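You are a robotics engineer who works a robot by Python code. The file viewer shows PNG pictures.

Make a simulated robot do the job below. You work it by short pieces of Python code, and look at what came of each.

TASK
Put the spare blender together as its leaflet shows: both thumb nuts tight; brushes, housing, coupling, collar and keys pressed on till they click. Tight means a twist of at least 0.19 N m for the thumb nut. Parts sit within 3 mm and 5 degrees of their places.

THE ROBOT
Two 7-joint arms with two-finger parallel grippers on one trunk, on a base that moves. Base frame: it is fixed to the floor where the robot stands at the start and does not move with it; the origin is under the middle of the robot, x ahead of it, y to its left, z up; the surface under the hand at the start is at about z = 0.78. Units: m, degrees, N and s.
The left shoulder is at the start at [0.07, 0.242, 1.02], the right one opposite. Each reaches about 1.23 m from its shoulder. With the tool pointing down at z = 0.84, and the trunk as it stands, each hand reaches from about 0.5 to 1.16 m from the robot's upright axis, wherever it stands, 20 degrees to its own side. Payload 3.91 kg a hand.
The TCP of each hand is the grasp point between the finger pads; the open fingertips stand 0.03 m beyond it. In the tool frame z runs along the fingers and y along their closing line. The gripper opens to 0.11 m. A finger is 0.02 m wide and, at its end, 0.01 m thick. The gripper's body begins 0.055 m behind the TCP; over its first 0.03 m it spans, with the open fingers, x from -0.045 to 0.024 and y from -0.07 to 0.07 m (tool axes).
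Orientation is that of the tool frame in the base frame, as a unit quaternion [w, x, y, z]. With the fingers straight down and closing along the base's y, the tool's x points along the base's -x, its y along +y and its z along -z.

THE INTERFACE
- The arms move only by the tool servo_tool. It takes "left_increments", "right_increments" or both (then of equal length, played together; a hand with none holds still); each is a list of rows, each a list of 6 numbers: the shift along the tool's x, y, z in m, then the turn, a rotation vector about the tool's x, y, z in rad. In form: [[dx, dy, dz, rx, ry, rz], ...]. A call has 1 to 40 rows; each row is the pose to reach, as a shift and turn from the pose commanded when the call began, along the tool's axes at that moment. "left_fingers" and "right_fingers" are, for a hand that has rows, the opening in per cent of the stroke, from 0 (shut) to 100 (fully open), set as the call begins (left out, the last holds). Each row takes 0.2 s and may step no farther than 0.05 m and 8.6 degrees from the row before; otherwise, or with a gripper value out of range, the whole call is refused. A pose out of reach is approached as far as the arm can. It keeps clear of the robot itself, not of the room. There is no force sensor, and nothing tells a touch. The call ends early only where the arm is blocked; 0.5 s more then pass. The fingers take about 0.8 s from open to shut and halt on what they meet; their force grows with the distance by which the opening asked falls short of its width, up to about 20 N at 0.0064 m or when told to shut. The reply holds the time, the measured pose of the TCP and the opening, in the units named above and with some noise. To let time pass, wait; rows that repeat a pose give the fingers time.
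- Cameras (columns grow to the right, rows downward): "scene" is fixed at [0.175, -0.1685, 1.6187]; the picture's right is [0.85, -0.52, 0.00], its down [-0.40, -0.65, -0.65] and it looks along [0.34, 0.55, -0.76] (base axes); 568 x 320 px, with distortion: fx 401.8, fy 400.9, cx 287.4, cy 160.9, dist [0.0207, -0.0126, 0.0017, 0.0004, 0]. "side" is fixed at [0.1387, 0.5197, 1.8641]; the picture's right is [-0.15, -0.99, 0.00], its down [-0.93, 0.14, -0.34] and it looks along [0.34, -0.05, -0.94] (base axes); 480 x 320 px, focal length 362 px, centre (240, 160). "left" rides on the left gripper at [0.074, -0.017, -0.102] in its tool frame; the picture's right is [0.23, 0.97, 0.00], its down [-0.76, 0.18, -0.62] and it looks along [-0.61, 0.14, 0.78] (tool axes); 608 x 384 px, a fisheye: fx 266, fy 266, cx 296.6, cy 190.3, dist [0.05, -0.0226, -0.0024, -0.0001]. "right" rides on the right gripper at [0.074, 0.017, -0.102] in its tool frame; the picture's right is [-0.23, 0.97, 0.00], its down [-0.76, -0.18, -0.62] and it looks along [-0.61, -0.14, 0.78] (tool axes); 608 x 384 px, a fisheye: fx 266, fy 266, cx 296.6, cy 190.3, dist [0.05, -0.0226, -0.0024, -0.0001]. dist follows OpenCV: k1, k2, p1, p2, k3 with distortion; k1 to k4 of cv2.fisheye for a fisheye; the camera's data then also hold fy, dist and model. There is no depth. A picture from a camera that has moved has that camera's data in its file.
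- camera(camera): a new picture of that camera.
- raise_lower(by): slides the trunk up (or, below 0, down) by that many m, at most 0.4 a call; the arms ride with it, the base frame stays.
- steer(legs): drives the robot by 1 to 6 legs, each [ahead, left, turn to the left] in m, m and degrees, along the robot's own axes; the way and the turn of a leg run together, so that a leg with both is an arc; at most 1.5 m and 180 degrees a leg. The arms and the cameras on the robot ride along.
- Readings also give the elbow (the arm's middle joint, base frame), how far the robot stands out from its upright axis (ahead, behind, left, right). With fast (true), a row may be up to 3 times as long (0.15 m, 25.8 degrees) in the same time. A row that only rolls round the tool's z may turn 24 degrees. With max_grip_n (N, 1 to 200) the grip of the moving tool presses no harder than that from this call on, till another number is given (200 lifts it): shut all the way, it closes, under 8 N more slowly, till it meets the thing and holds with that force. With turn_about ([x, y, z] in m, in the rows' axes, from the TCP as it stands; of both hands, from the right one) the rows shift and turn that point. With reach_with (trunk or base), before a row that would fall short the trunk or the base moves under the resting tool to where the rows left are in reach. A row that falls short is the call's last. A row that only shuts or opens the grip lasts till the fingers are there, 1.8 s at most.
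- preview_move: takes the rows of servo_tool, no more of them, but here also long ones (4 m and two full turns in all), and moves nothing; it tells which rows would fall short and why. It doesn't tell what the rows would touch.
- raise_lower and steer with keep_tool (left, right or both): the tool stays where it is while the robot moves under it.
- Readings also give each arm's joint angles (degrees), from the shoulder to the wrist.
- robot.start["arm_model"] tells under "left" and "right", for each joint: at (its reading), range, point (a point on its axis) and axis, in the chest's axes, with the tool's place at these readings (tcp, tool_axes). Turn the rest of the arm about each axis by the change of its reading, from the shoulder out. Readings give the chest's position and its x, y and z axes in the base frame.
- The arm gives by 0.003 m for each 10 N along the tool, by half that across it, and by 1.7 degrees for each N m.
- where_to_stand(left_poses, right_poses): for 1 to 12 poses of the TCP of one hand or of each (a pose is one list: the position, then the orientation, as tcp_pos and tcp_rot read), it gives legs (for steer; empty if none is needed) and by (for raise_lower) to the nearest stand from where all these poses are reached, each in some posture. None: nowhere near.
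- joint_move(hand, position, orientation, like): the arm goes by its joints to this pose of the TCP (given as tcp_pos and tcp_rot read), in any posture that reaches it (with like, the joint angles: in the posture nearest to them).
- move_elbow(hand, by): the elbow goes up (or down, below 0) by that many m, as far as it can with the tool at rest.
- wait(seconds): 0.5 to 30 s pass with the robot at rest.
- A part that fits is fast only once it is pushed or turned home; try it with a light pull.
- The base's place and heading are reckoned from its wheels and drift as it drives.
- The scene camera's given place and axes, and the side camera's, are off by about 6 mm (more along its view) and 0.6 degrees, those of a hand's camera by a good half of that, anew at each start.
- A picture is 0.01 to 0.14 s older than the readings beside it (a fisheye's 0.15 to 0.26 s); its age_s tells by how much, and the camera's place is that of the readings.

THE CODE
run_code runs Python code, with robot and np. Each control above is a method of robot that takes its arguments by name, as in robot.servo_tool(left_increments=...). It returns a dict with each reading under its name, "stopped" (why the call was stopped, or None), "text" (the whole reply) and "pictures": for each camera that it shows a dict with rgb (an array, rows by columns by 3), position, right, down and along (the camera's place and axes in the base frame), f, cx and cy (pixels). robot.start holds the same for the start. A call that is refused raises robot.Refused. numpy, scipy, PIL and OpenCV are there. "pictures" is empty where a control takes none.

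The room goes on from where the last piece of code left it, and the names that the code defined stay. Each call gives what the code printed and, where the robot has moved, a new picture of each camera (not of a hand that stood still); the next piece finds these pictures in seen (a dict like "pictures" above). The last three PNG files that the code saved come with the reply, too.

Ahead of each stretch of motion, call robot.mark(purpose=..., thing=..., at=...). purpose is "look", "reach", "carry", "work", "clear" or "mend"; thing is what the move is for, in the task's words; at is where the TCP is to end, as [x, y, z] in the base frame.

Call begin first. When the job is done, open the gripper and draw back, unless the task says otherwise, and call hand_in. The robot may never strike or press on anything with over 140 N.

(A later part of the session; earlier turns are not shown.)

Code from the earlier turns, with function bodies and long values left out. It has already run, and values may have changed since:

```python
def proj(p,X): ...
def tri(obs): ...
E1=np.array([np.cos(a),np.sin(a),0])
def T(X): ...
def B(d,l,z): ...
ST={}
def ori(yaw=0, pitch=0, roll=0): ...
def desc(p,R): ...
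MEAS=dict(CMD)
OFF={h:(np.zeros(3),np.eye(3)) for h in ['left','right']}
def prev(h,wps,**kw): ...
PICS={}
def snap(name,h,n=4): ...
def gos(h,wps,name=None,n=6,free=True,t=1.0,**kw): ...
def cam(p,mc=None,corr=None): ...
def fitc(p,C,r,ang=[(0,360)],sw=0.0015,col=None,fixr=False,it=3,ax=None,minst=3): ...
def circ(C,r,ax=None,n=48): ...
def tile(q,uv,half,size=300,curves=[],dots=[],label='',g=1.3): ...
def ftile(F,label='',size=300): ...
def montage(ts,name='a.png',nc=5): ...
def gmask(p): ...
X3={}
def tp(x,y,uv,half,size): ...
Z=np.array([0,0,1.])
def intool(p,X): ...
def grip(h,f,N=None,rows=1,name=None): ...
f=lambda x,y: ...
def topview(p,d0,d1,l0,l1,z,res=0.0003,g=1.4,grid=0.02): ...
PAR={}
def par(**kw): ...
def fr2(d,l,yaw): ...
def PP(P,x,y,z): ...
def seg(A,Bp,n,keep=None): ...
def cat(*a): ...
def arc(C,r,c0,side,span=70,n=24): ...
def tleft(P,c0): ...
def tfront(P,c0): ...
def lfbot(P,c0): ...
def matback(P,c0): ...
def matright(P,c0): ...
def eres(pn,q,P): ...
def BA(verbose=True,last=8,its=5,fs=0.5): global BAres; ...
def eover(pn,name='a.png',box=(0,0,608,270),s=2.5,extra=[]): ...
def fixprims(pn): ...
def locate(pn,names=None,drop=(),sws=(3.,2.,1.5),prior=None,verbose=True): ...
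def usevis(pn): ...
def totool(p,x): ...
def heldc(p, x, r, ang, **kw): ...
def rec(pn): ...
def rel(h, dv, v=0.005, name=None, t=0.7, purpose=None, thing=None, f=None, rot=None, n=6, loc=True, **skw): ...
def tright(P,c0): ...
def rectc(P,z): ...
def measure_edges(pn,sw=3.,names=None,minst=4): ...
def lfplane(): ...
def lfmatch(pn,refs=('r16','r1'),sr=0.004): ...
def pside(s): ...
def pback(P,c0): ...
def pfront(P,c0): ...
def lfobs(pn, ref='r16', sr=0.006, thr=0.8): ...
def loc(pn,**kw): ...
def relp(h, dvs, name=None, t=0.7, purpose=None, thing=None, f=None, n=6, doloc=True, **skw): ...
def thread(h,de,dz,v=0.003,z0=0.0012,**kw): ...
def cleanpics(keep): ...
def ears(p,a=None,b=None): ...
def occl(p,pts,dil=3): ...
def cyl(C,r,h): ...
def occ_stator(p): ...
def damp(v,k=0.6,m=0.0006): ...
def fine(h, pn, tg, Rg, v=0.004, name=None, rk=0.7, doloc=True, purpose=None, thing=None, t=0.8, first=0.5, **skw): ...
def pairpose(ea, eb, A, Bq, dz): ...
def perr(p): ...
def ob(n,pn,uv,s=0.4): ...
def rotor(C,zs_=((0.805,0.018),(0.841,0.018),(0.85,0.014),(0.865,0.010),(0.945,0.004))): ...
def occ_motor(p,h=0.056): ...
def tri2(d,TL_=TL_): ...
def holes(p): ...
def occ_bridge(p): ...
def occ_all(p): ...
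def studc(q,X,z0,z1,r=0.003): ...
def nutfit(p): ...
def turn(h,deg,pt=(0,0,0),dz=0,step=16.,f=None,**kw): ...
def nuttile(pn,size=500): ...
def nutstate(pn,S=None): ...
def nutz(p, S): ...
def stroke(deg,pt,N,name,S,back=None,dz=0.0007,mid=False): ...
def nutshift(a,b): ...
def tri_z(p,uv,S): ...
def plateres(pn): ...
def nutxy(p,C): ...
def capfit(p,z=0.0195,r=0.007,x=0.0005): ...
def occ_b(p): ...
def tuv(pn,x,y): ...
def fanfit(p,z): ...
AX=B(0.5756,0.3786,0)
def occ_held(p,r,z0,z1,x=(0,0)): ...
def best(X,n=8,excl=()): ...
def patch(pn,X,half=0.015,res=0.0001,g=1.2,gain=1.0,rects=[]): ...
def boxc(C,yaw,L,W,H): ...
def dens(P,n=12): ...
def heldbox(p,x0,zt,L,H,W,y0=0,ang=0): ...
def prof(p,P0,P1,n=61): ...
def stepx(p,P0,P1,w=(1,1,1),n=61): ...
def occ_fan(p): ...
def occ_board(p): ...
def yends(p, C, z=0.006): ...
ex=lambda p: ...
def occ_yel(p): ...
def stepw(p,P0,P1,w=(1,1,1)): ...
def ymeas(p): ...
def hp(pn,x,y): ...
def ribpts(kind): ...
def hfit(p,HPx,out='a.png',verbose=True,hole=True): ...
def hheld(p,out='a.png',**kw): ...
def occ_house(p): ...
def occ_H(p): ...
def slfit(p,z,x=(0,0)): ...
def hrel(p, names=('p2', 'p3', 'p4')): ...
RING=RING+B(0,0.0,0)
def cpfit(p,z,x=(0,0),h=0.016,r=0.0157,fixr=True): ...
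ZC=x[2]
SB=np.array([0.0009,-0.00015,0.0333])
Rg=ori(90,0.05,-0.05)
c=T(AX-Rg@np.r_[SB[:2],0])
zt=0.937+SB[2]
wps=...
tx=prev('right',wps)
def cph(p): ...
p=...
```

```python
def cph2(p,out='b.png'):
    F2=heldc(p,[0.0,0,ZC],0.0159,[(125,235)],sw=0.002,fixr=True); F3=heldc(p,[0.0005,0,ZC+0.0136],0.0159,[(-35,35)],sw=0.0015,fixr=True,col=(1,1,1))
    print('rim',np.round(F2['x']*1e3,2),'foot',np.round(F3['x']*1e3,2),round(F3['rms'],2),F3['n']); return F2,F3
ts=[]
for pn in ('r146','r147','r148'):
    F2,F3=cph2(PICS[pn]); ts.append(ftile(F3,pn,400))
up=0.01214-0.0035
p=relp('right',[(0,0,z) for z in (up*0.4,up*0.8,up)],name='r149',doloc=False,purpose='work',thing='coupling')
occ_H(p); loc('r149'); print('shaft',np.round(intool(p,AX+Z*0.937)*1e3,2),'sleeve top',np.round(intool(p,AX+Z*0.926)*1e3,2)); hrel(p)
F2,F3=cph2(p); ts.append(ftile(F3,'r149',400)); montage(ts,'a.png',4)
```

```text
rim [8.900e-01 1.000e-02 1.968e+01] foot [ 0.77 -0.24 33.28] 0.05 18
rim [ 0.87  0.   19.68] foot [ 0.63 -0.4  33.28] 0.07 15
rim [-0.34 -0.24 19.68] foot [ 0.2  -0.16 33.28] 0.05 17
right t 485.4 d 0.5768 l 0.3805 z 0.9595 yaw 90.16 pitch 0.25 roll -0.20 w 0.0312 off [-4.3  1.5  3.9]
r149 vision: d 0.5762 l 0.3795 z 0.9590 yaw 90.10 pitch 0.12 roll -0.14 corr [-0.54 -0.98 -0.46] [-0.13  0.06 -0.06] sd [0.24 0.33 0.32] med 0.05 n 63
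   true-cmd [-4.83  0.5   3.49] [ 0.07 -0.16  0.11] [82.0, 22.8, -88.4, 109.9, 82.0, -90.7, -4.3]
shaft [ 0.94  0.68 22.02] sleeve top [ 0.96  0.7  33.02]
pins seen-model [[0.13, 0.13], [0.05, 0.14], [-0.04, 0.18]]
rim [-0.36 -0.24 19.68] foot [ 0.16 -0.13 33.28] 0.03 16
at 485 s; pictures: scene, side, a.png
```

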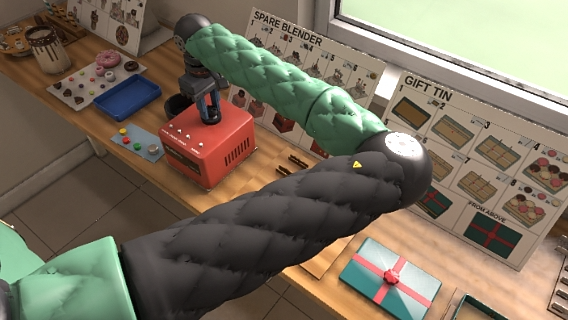

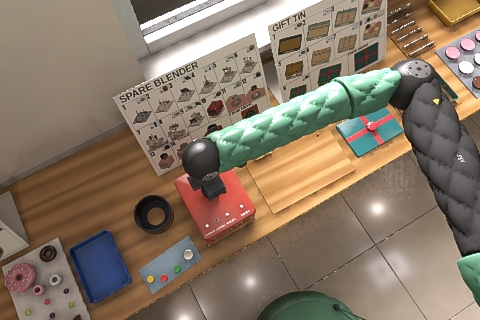

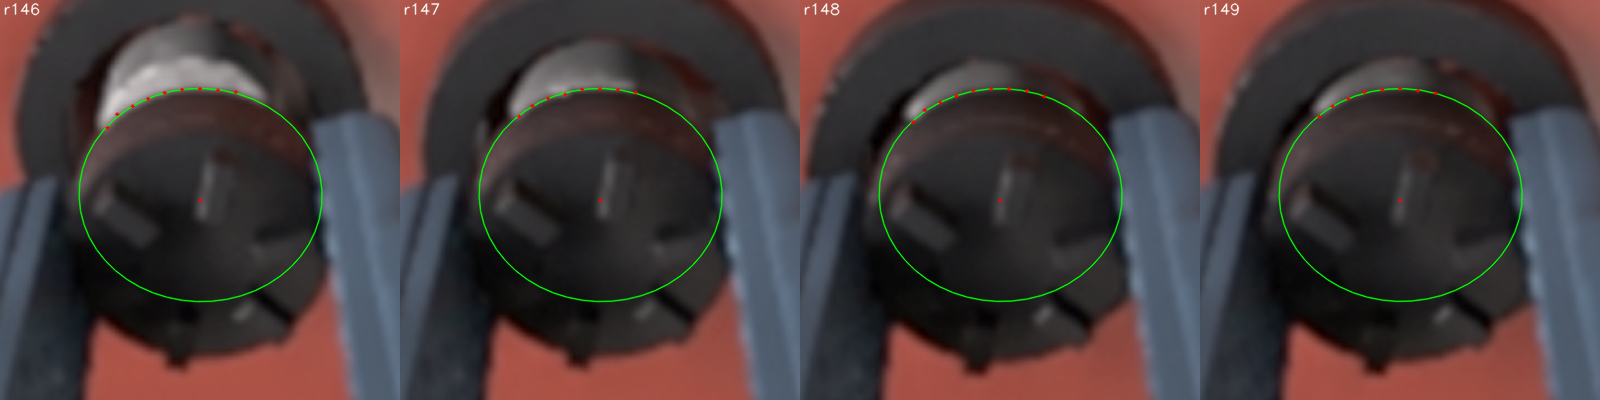

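```python
p=relp('right',[(0,0,0.0006)],name='r150',doloc=False,purpose='work',thing='coupling')
occ_H(p); loc('r150'); print('shaft',np.round(intool(p,AX+Z*0.937)*1e3,2)); hrel(p); cph2(p);
# keys and collar from earlier pictures
KC=B(0.47,0.58,0.79)
print([(round(float(a),3),b_,[float(v) for v in c]) for a,b_,c in best(B(0.47,0.53,0.79),8)])
print([(round(float(a),3),b_,[float(v) for v in c]) for a,b_,c in best(B(0.46,0.64,0.79),8)])
```

```text
right t 486.4 d 0.5771 l 0.3792 z 0.9595 yaw 90.12 pitch 0.23 roll -0.18 w 0.0312 off [-4.   0.2  3.3]
r150 vision: d 0.5759 l 0.3792 z 0.9596 yaw 90.13 pitch 0.15 roll -0.14 corr [-1.21 -0.    0.19] [-0.08  0.04  0.01] sd [0.25 0.33 0.32] med 0.06 n 63
   true-cmd [-5.19  0.24  3.5 ] [ 0.09 -0.16  0.14] [82.0, 22.8, -88.3, 110.0, 82.0, -90.8, -4.3]
shaft [ 0.7   0.32 22.64]
pins seen-model [[0.27, 0.08], [0.12, 0.03], [0.07, 0.09]]
rim [-0.38 -0.28 19.68] foot [ 0.19 -0.15 33.28] 0.04 16
[(0.273, 'r58a', [0.154, -0.05, 0.221]), (0.275, 'r55', [0.154, -0.05, 0.222]), (0.277, 'r54', [0.154, -0.05, 0.225]), (0.281, 'r53', [0.153, -0.051, 0.23]), (0.283, 'r62b', [0.064, -0.169, 0.218]), (0.286, 'r52', [0.154, -0.052, 0.235]), (0.295, 'r62a', [0.087, -0.178, 0.218]), (0.296, 'r51', [0.154, -0.052, 0.247])]
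[(0.315, 'r62c', [0.042, -0.224, 0.217]), (0.318, 'r58a', [0.164, -0.16, 0.221]), (0.32, 'r55', [0.164, -0.16, 0.222]), (0.321, 'r54', [0.164, -0.16, 0.225]), (0.324, 'r53', [0.163, -0.161, 0.23]), (0.329, 'r52', [0.164, -0.162, 0.235]), (0.338, 'r51', [0.164, -0.162, 0.247]), (0.484, 'r49', [0.096, -0.456, 0.132])]
at 486 s; pictures: scene, side
```

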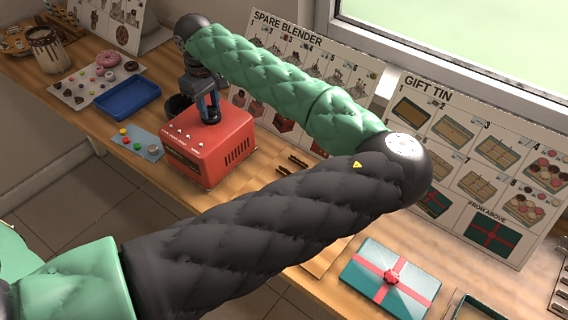

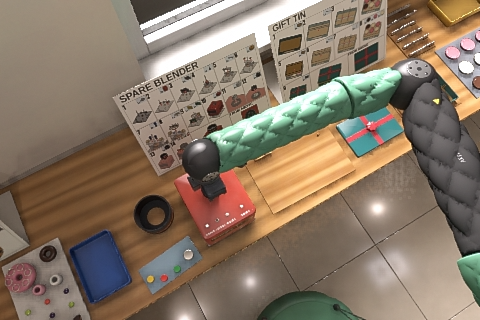

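```python
ts=[]
for pn,zc,hf in (('r119',0.855,45),('r121',0.855,45),('r114',0.855,55),('r111',0.855,55),('r115',0.855,35),('r116',0.855,35)):
    q=cam(PICS[pn]); ts.append(tile(q,proj(q,AX+Z*zc),hf,600,[circ(AX+Z*0.865,0.010),circ(AX+Z*0.855,0.010)],label=pn,g=2.0))
montage(ts,'a.png',3)
print([k for k in PICS if PICS[k]['hand']=='right'][25:60])
ts=[]
for pn in ('r29','r30','r33','r38','r41','r42'):
    q=cam(PICS[pn]); X=B(0.668,0.0895,0.86) if pn in('r29','r30','r38') else AX+Z*0.86 if pn!='r33' else AX+Z*0.89
    ts.append(tile(q,proj(q,X),55,600,label=pn,g=1.6))
montage(ts,'b.png',3)
```

```text
['r25', 'r26', 'r27', 'r28', 'r29', 'r30', 'r31', 'r32', 'r33', 'r34', 'r35', 'r36', 'r37', 'r38', 'r39', 'r40', 'r41', 'r42', 'r43', 'r44', 'r45', 'r46', 'r47', 'r48', 'r49', 'r50', 'r51', 'r52', 'r53', 'r54', 'r55', 'r56', 'r57', 'r58a', 'r58b']
at 486 s; pictures: a.png, b.png
```

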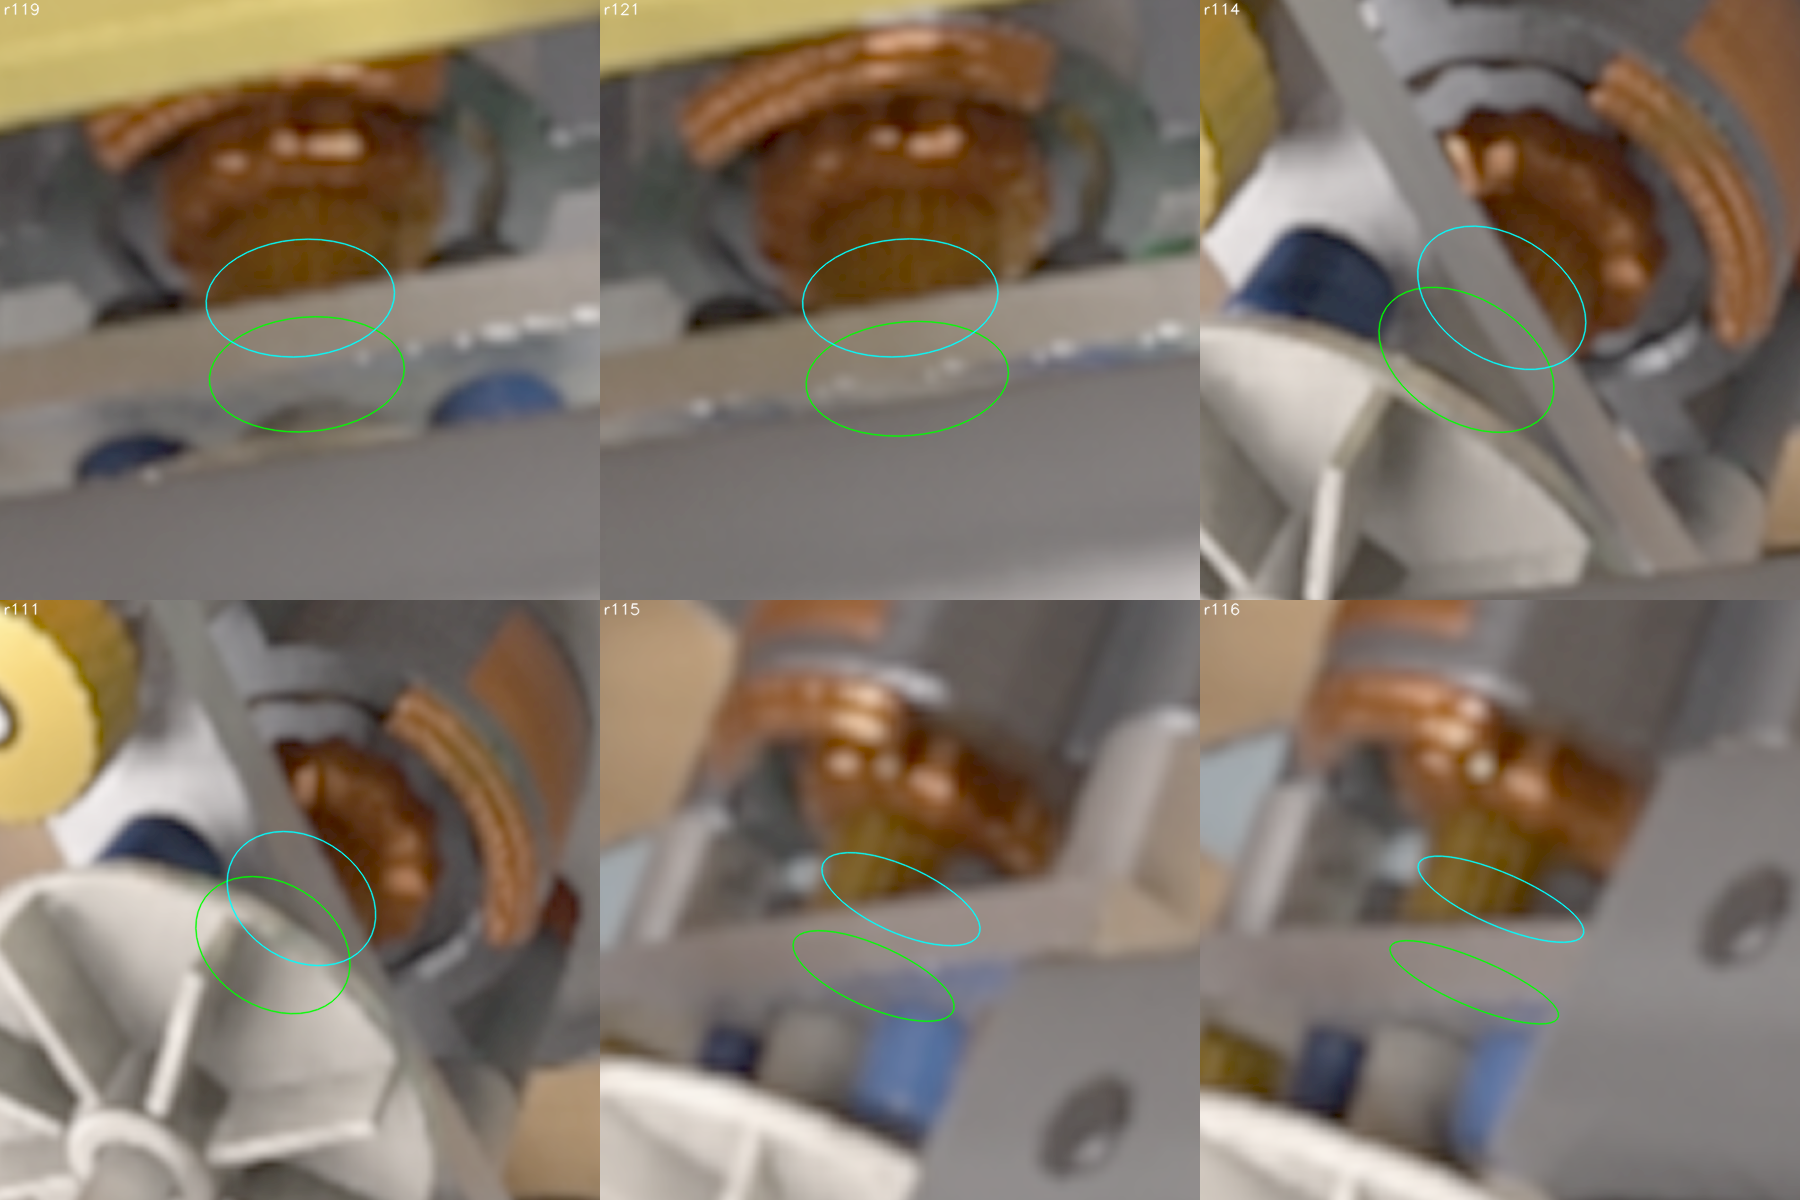

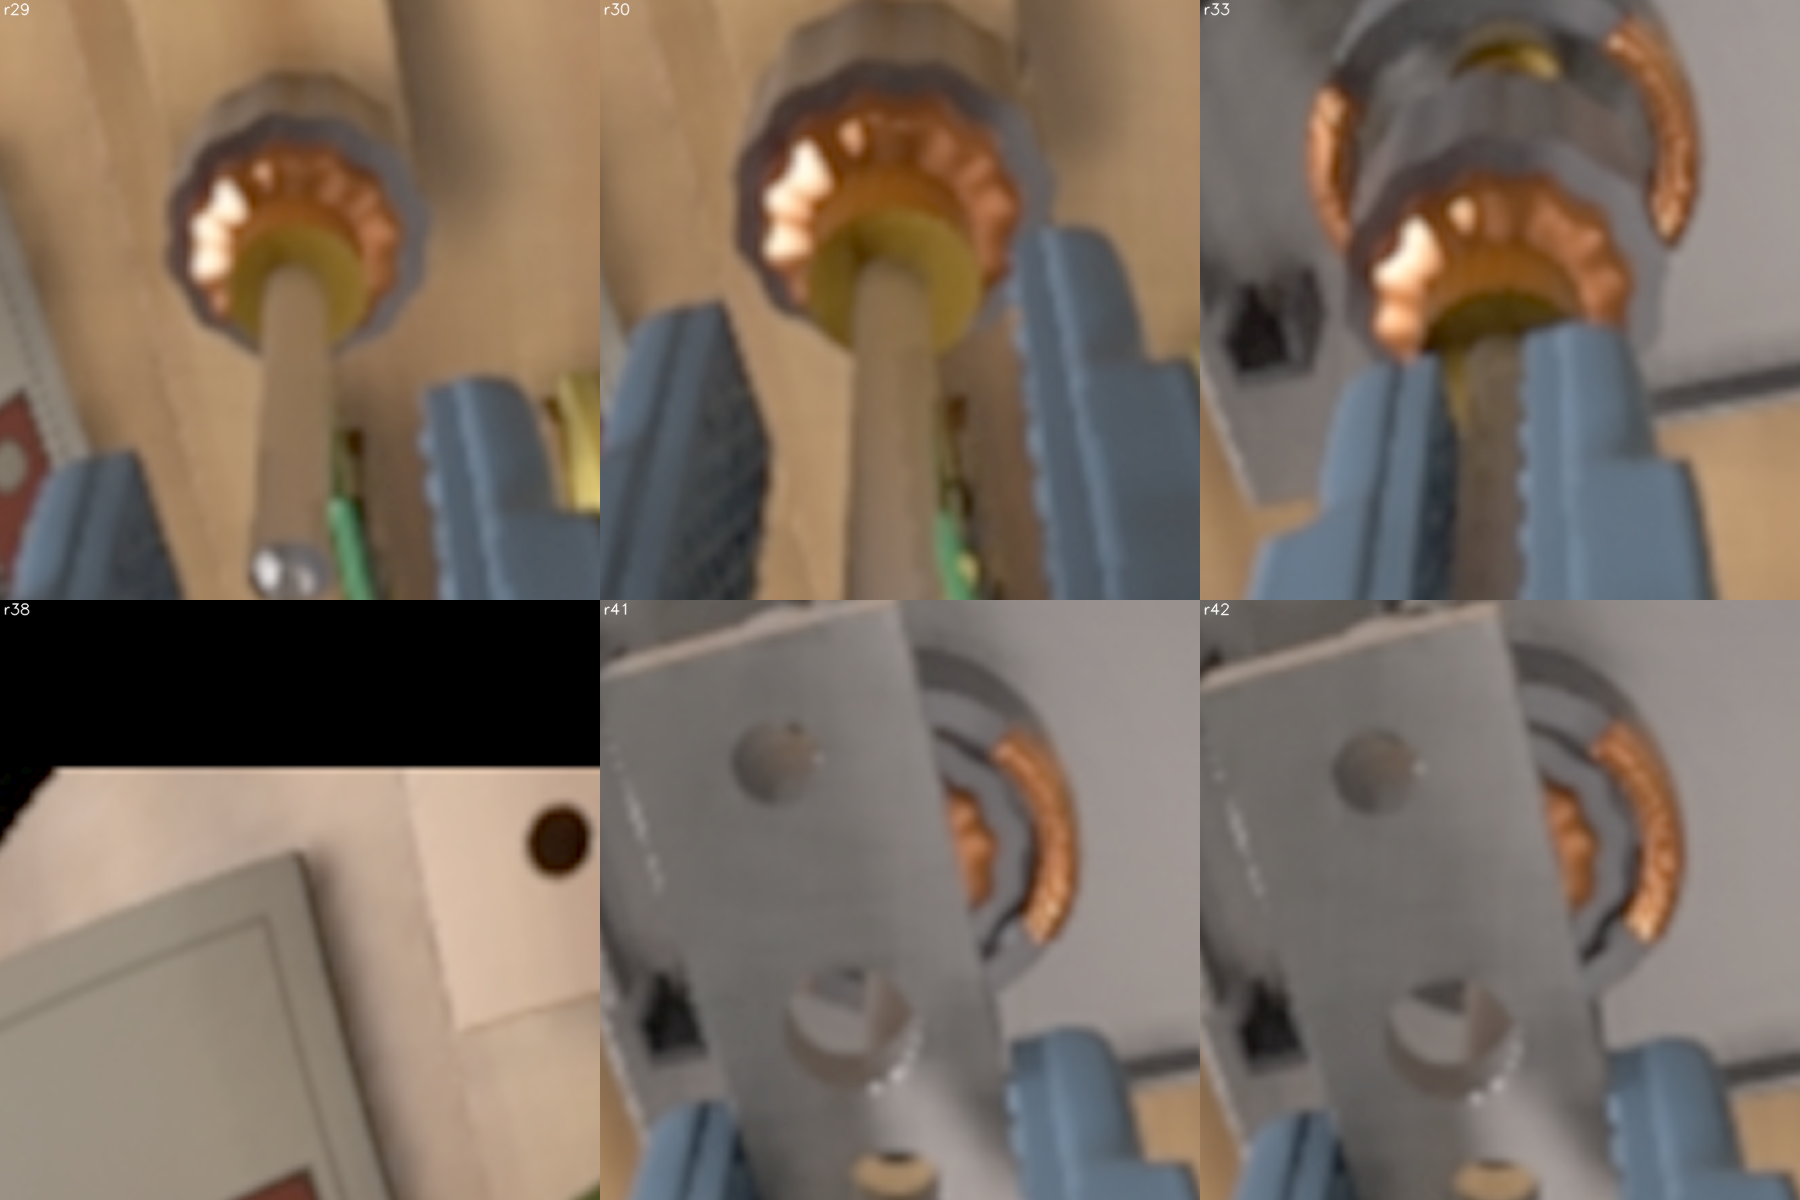

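```python
ts=[]
# commutator top: in the rotor's holder (r29, r30) against the shaft tip, and seated (r36, r37)
for pn in ('r36','r37'):
    q=cam(PICS[pn]); ts.append(tile(q,proj(q,AX+Z*0.86),30,500,[circ(AX+Z*z,0.0095)[32:43] for z in (0.856,0.860,0.864)],label=pn,g=1.8))
    ts.append(tile(q,proj(q,AX+Z*0.86),30,500,label=pn,g=1.8))
q=cam(PICS['r121']); ts.append(tile(q,proj(q,AX+Z*0.868+E1*0.012),30,500,[np.array([AX+B(0.012,y,z) for y in np.linspace(-.02,.02,9)]) for z in (0.8732,0.8672,0.8652)],label='r121',g=1.8))
montage(ts,'a.png',3)
for pn in ('r29','r30'):
    p=PICS[pn]; q=cam(p); print(pn,desc(*q['tool2']))
print([ (k,np.round(T(v),4)) for k,v in X3.items() if not k.startswith('L')])
```

```text
r29 d 0.6677 l 0.0896 z 0.9458 yaw 89.82 pitch 0.17 roll 0.30
r30 d 0.6694 l 0.0892 z 0.9012 yaw 89.89 pitch 0.16 roll 0.29
[('sp1', array([0.4647, 0.0365, 0.8012])), ('sp2', array([0.4946, 0.0143, 0.8008])), ('earL', array([0.5259, 0.1689, 0.8232])), ('earR', array([0.4942, 0.0869, 0.8225])), ('nutA', array([0.4888, 0.2152, 0.8002])), ('nutB', array([ 0.5139, -0.0354,  0.7986])), ('sleeve', array([0.5406, 0.0401, 0.803 ])), ('brL', array([0.5806, 0.2211, 0.8173])), ('brbL', array([0.5839, 0.1954, 0.8172])), ('brC', array([0.5865, 0.1775, 0.8172])), ('brR', array([0.5925, 0.1337, 0.8173])), ('tipR', array([0.5757, 0.3346, 0.8877])), ('tipL', array([0.5756, 0.4228, 0.8877])), ('baseR', array([0.5757, 0.3346, 0.7932])), ('baseL', array([0.5756, 0.4228, 0.7932])), ('fan', array([ 0.596 , -0.0141,  0.8179])), ('bshR', array([ 0.6657, -0.0289,  0.82  ])), ('bshL', array([0.6668, 0.0138, 0.8199])), ('rtip', array([0.6686, 0.0893, 0.9318])), ('rcom', array([0.6687, 0.0883, 0.8583])), ('green', array([0.6729, 0.1766, 0.8423])), ('yellow', array([0.6263, 0.178 , 0.8367])), ('cpl',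 array([0.5912, 0.0564, 0.801 ]))]
at 486 s; pictures: a.png
```

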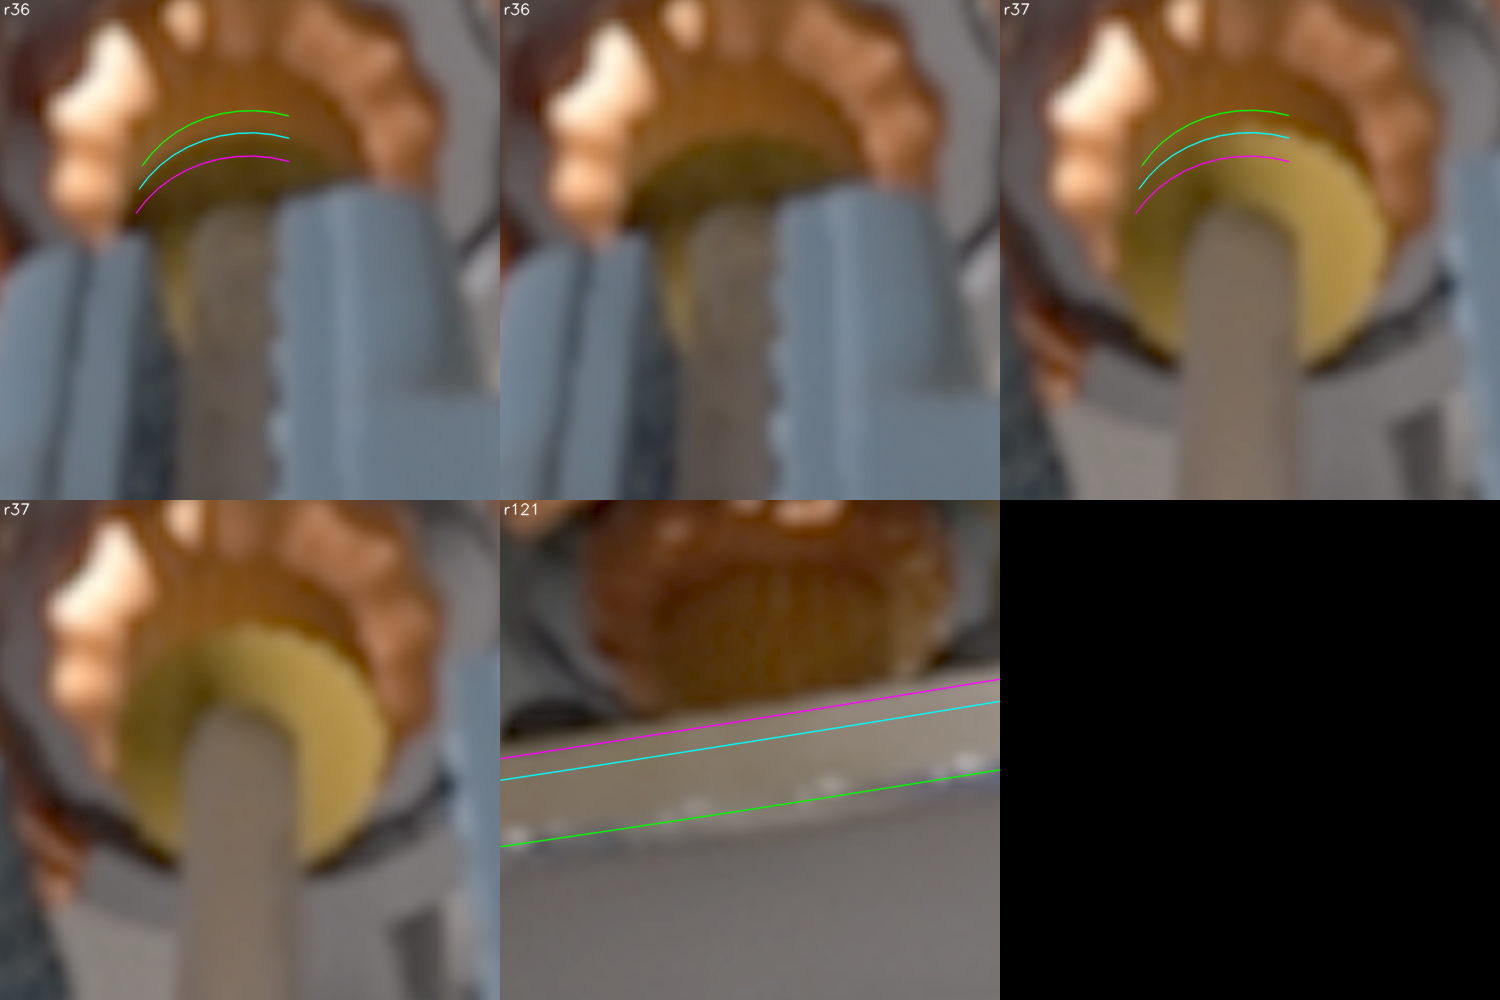

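```python
p=relp('right',[(0,0,z) for z in (0.0002,0.0006,0.0018,0.0035,0.0052,0.0065)],name='r151',doloc=False,purpose='work',thing='coupling',f=0,max_grip_n=3.5)
print(ST['stopped']); occ_H(p); loc('r151'); print('shaft',np.round(intool(p,AX+Z*0.937)*1e3,2)); hrel(p)
ims=[tile(cam(PICS[pn]),proj(cam(PICS[pn]),totool(PICS[pn],[0,0,0.026])),45,600,g=2.0,label=pn) for pn in ('r150','r151')]; montage(ims,'a.png')
def cpz(p,z0,xr):
    # height of the coupling's top from its far rim, given its true x
    z=z0
    for i in range(3):
        F=heldc(p,[xr,0,z],0.0159,[(125,235)],sw=0.003 if i==0 else 0.0012,fixr=True); z+=(F['x'][0]-xr)/((0.074+0.015-xr)/(0.102+z))
    return z,F
for pn in ('r146','r148','r150','r151'):
    p=PICS[pn]; z,F=cpz(p,0.019 if pn!='r151' else 0.020,0.00088); print(pn,'top at tool z %.2f, world z %.4f'%(z*1e3,totool(p,[0,0,z])[2]),F['rms'],F['n'])
```

```text
right t 488.8 d 0.5763 l 0.3784 z 0.9661 yaw 90.05 pitch 0.09 roll -0.01 w 0.0315 off [-4.7 -0.6  3.5]
None
r151 vision: d 0.5764 l 0.3783 z 0.9657 yaw 90.11 pitch 0.01 roll 0.01 corr [ 0.1  -0.13 -0.47] [-0.08  0.02  0.06] sd [0.24 0.33 0.31] med 0.06 n 67
   true-cmd [-4.64 -0.69  3.01] [-0.04 -0.    0.12] [82.3, 22.9, -88.0, 110.0, 82.6, -91.1, -4.4]
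shaft [-0.29  0.81 28.65]
pins seen-model [[-0.6, 0.52], [-0.28, 0.31], [-0.32, 0.29]]
r146 top at tool z 19.68, world z 0.9547 0.07266771726965361 28
r148 top at tool z 18.05, world z 0.9410 0.11800339264507291 28
r150 top at tool z 17.99, world z 0.9416 0.15269899104604184 28
r151 top at tool z 20.82, world z 0.9448 0.08268010908482788 28
at 489 s; pictures: scene, right, side, a.png
```

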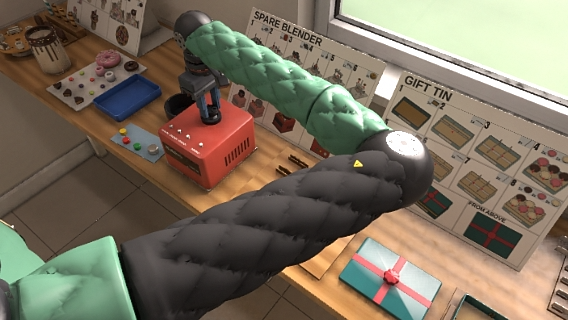

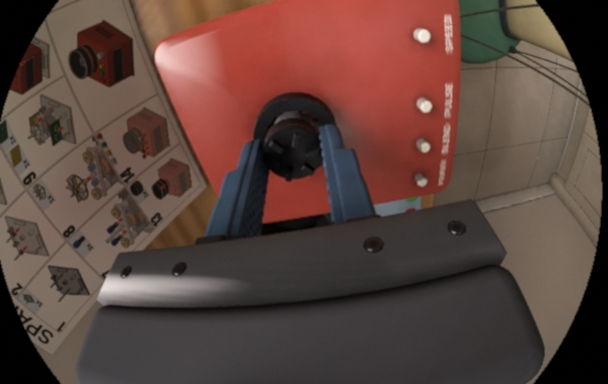

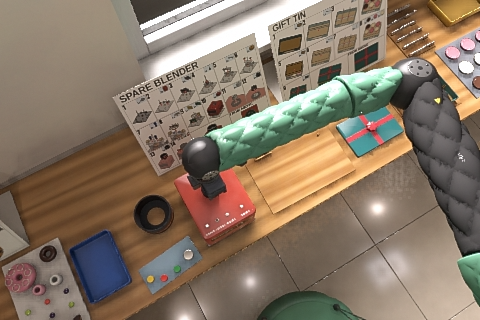

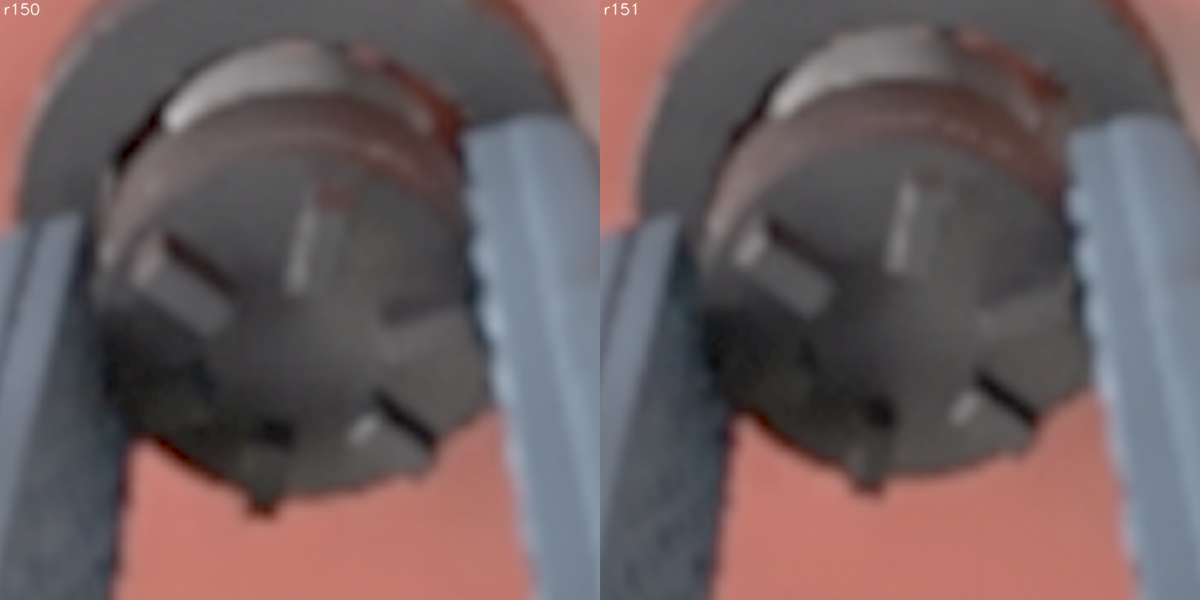

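```python
p=relp('right',[(0,0.0003,-z) for z in (0.002,0.0045,0.0065)],name='r152',doloc=False,purpose='work',thing='coupling',t=0.5)
robot.mark(purpose='clear',thing='coupling',at=[round(float(x),4) for x in MEAS['right'][0]])
p=grip('right',45,200,name='r153'); occ_H(p); loc('r153'); hrel(p)
xr=intool(p,AX+Z*0.941); print(np.round(xr*1e3,2))
F=heldc(p,xr,0.0159,[(100,260)],sw=0.002,fixr=True); print('top',np.round(T(F['C']),4),F['rms'],F['n'])
F3=heldc(p,xr+[0,0,0.0136],0.0159,[(-50,50)],sw=0.0015,fixr=True,col=(1,1,1)); print('foot',np.round(T(F3['C']),4),F3['rms'],F3['n'])
montage([ftile(F,'top',500),ftile(F3,'foot',500)],'a.png')
# the collar
ts=[]
CC=B(PAR['cd'],PAR['cl'],PAR['czt'])
for pn in ('r121','r122','r58a','r62c','r7','r104'):
    q=cam(PICS[pn]); ts.append(tile(q,proj(q,CC-Z*0.02),85,560,[circ(CC,PAR['cro'])],label=pn,g=2.0))
montage(ts,'b.png',3)
```

```text
right t 490.1 d 0.5762 l 0.3788 z 0.9615 yaw 90.20 pitch 0.09 roll -0.06 w 0.0315 off [-4.8 -0.5  5.4]
right t 491.4 w 0.0495 d 0.5761 l 0.3787 z 0.9602 yaw 90.13 pitch 0.09 roll 0.03
r153 vision: d 0.5758 l 0.3787 z 0.9604 yaw 90.16 pitch 0.03 roll 0.03 corr [-0.27  0.05  0.21] [-0.07 -0.    0.02] sd [0.25 0.33 0.32] med 0.06 n 63
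   true-cmd [-5.2  -0.57  4.28] [-0.03  0.01  0.16] [82.0, 22.8, -88.2, 109.9, 82.2, -91.0, -4.4]
pins seen-model [[0.05, -0.08], [0.01, -0.19], [-0.08, -0.09]]
[ 0.14  0.24 19.42]
top [0.576 0.379 0.941] 0.14003588889813234 35
foot [0.5758 0.3788 0.9274] 0.05647923071409704 20
at 491 s; pictures: scene, right, side, a.png, b.png
```

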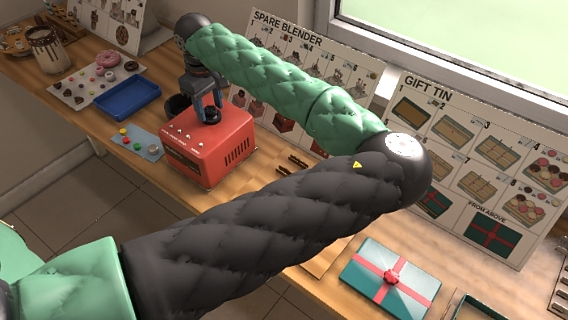

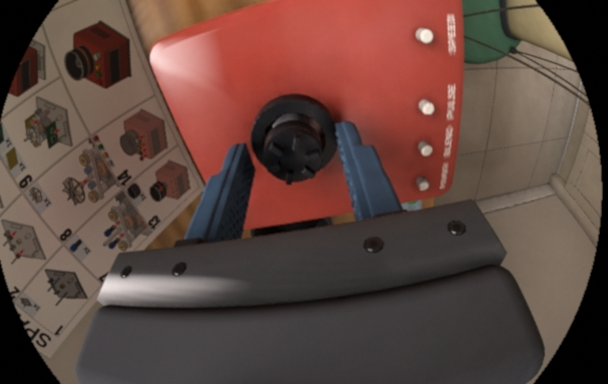

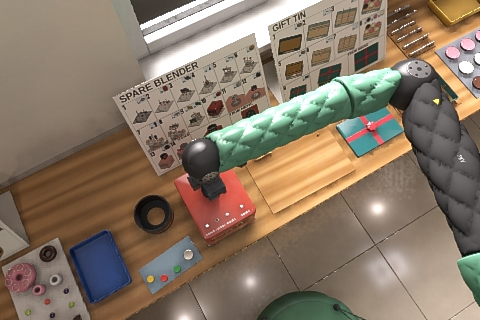

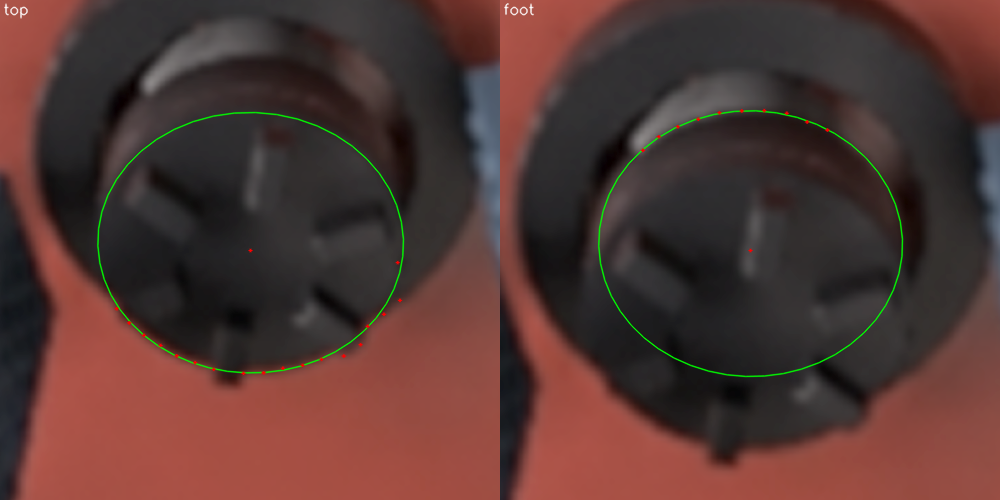

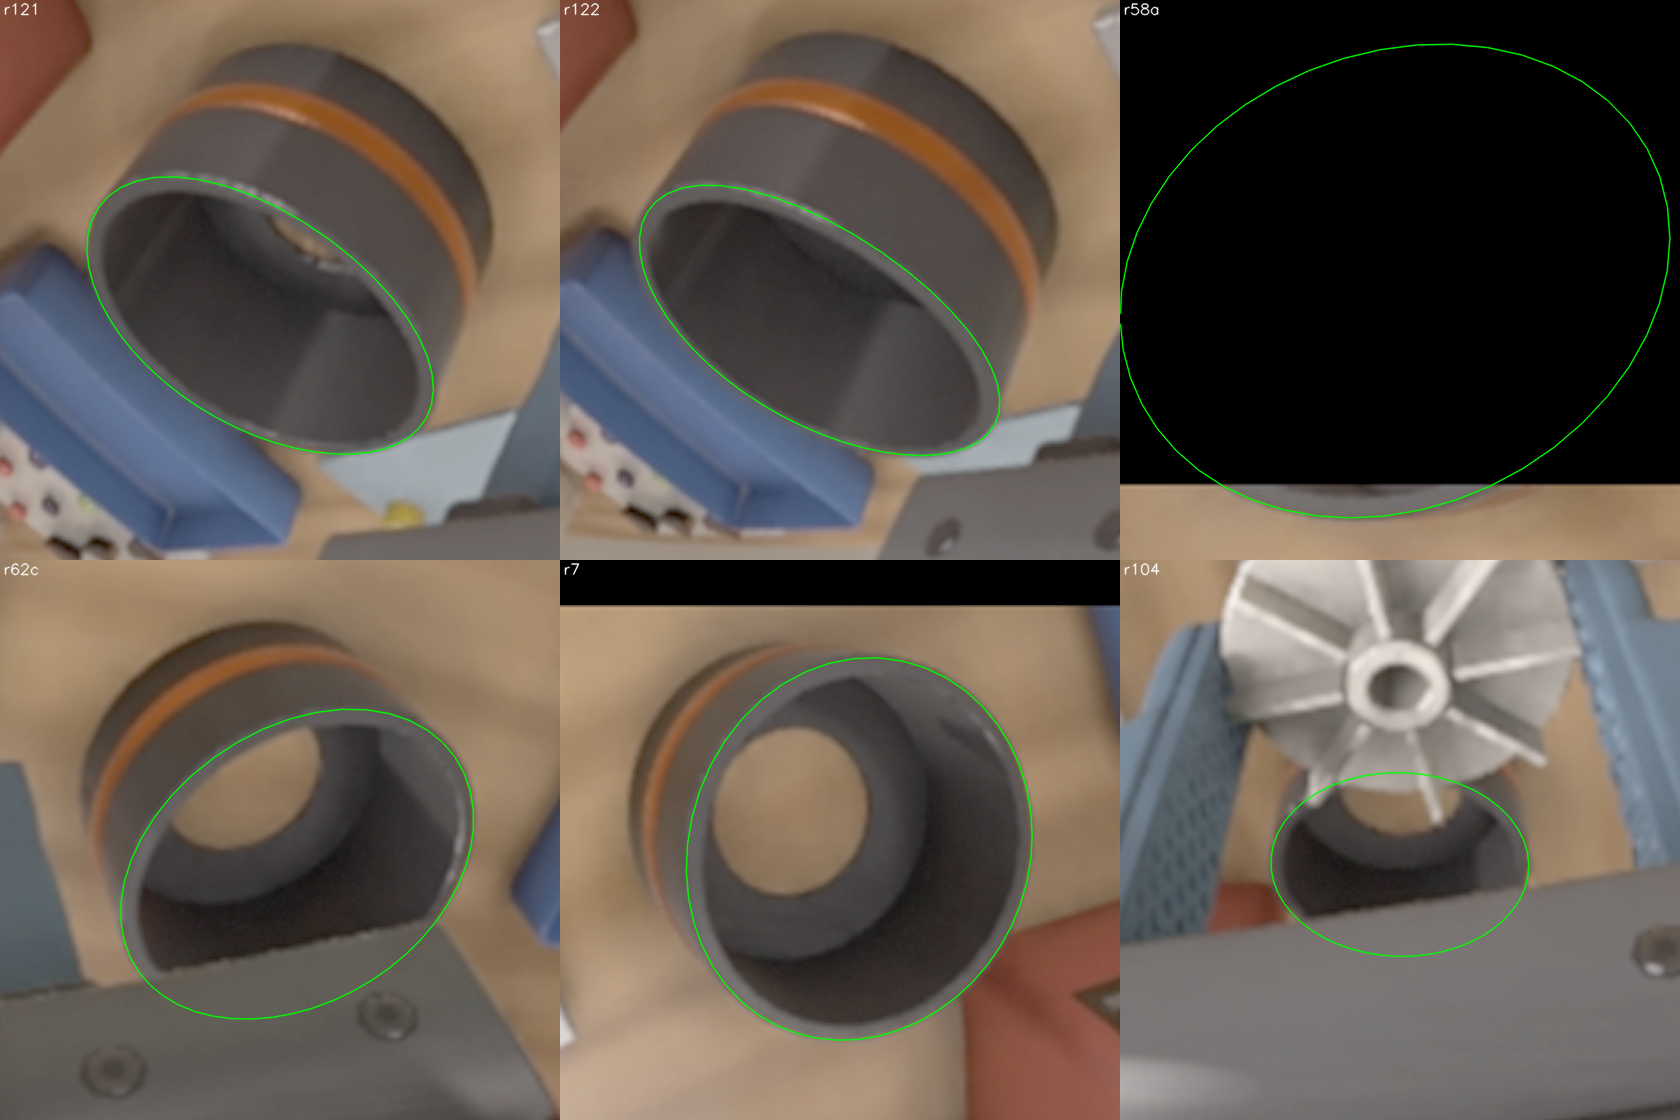

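```python
s1=snap('sc_k','scene',12); s2=snap('sd_k','side',12)
KM=B(0.465,0.585,0.79)
ts=[]; KV={'sc_k':36,'sd_k':36,'r55':85,'r62c':70,'r62b':70,'r0':50}
for pn,hf in KV.items():
    q=cam(PICS[pn]); ts.append(tile(q,proj(q,KM),hf,600,label=pn,g=1.3))
montage(ts,'a.png',3)
```

```text
at 491 s; pictures: a.png
```

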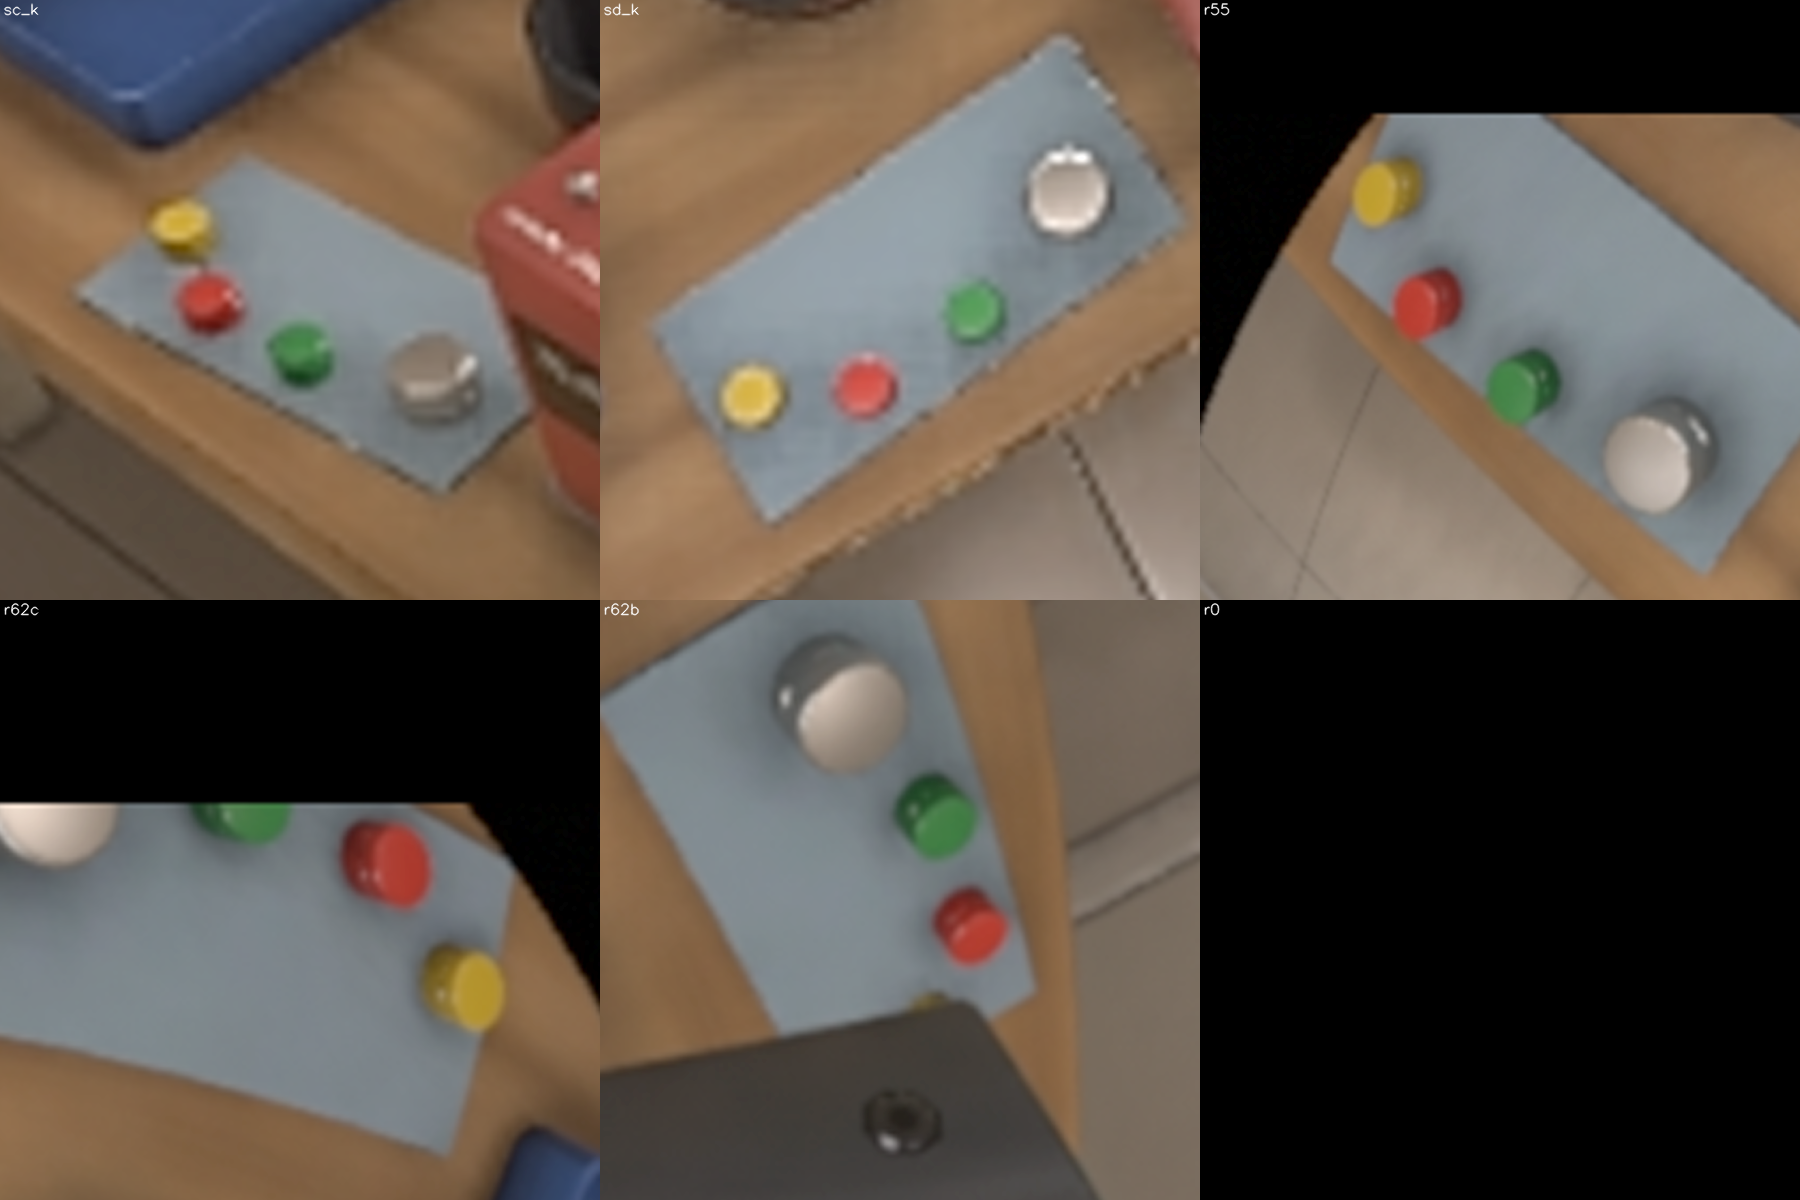

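```python
def kp(pn,x,y): q=cam(PICS[pn]); return (q,*tp(x,y,proj(q,KM),KV[pn],600))
pk={'kY':{'sd_k':(151,396),'r55':(175,197),'r62c':(478,392),'sc_k':(182,218)},'kR':{'sd_k':(265,388),'r55':(215,311),'r62c':(402,270),'r62b':(376,336),'sc_k':(208,293)},
    'kG':{'sd_k':(373,312),'r55':(311,394),'r62b':(344,227),'sc_k':(300,345)},'kS':{'sd_k':(467,194),'r55':(448,463),'r62b':(252,218),'sc_k':(434,365)}}
KEY={}; ts=[]
for k_,d in pk.items():
    X,e=tri([kp(pn,*xy) for pn,xy in d.items()]); KEY[k_]=X; print(k_,np.round(T(X),4),[list(map(float,v)) for v in e])
    for pn in d:
        if pn[0]!='r': continue
        F=fitc(PICS[pn],X,0.0125 if k_=='kS' else 0.009,sw=0.002); print('   ',pn,np.round(T(F['C']),4),round(F['r']*1e3,2),round(F['rms'],2))
        ts.append(tile(F['q'],F['uv'],20,300,[circ(X,F['r']),circ(np.r_[X[:2],0.783],F['r'])],label=k_+pn))
montage(ts,'a.png',5)
```

```text
kY [0.4619 0.6411 0.7954] [[0.0, -0.3], [-0.4, -0.3], [0.7, 0.1], [0.0, 0.4]]
    r55 [0.4623 0.6412 0.7954] 9.28 0.12
    r62c [0.4624 0.64   0.7954] 9.31 0.07
kR [0.4458 0.607  0.7944] [[-0.1, -0.4], [0.4, -0.8], [0.3, -1.0], [0.6, 0.2], [-0.0, 0.2]]
    r55 [0.4453 0.6075 0.7944] 9.11 0.23
    r62c [0.4461 0.6066 0.7944] 9.05 0.12
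    r62b [0.446  0.6073 0.7944] 9.17 0.16
kG [0.4494 0.5644 0.7943] [[-0.1, -0.3], [0.3, -0.4], [0.7, -0.2], [-0.2, 0.1]]
    r55 [0.4494 0.5647 0.7943] 9.35 0.22
    r62b [0.4498 0.5649 0.7943] 9.28 0.17
kS [0.4713 0.521  0.8055] [[-1.7, -1.2], [-4.0, -1.8], [1.1, -16.2], [-0.7, -2.6]]
    r55 [0.472  0.5171 0.8055] 12.7 0.14
    r62b [0.4703 0.522  0.8055] 11.72 0.77
at 491 s; pictures: a.png
```

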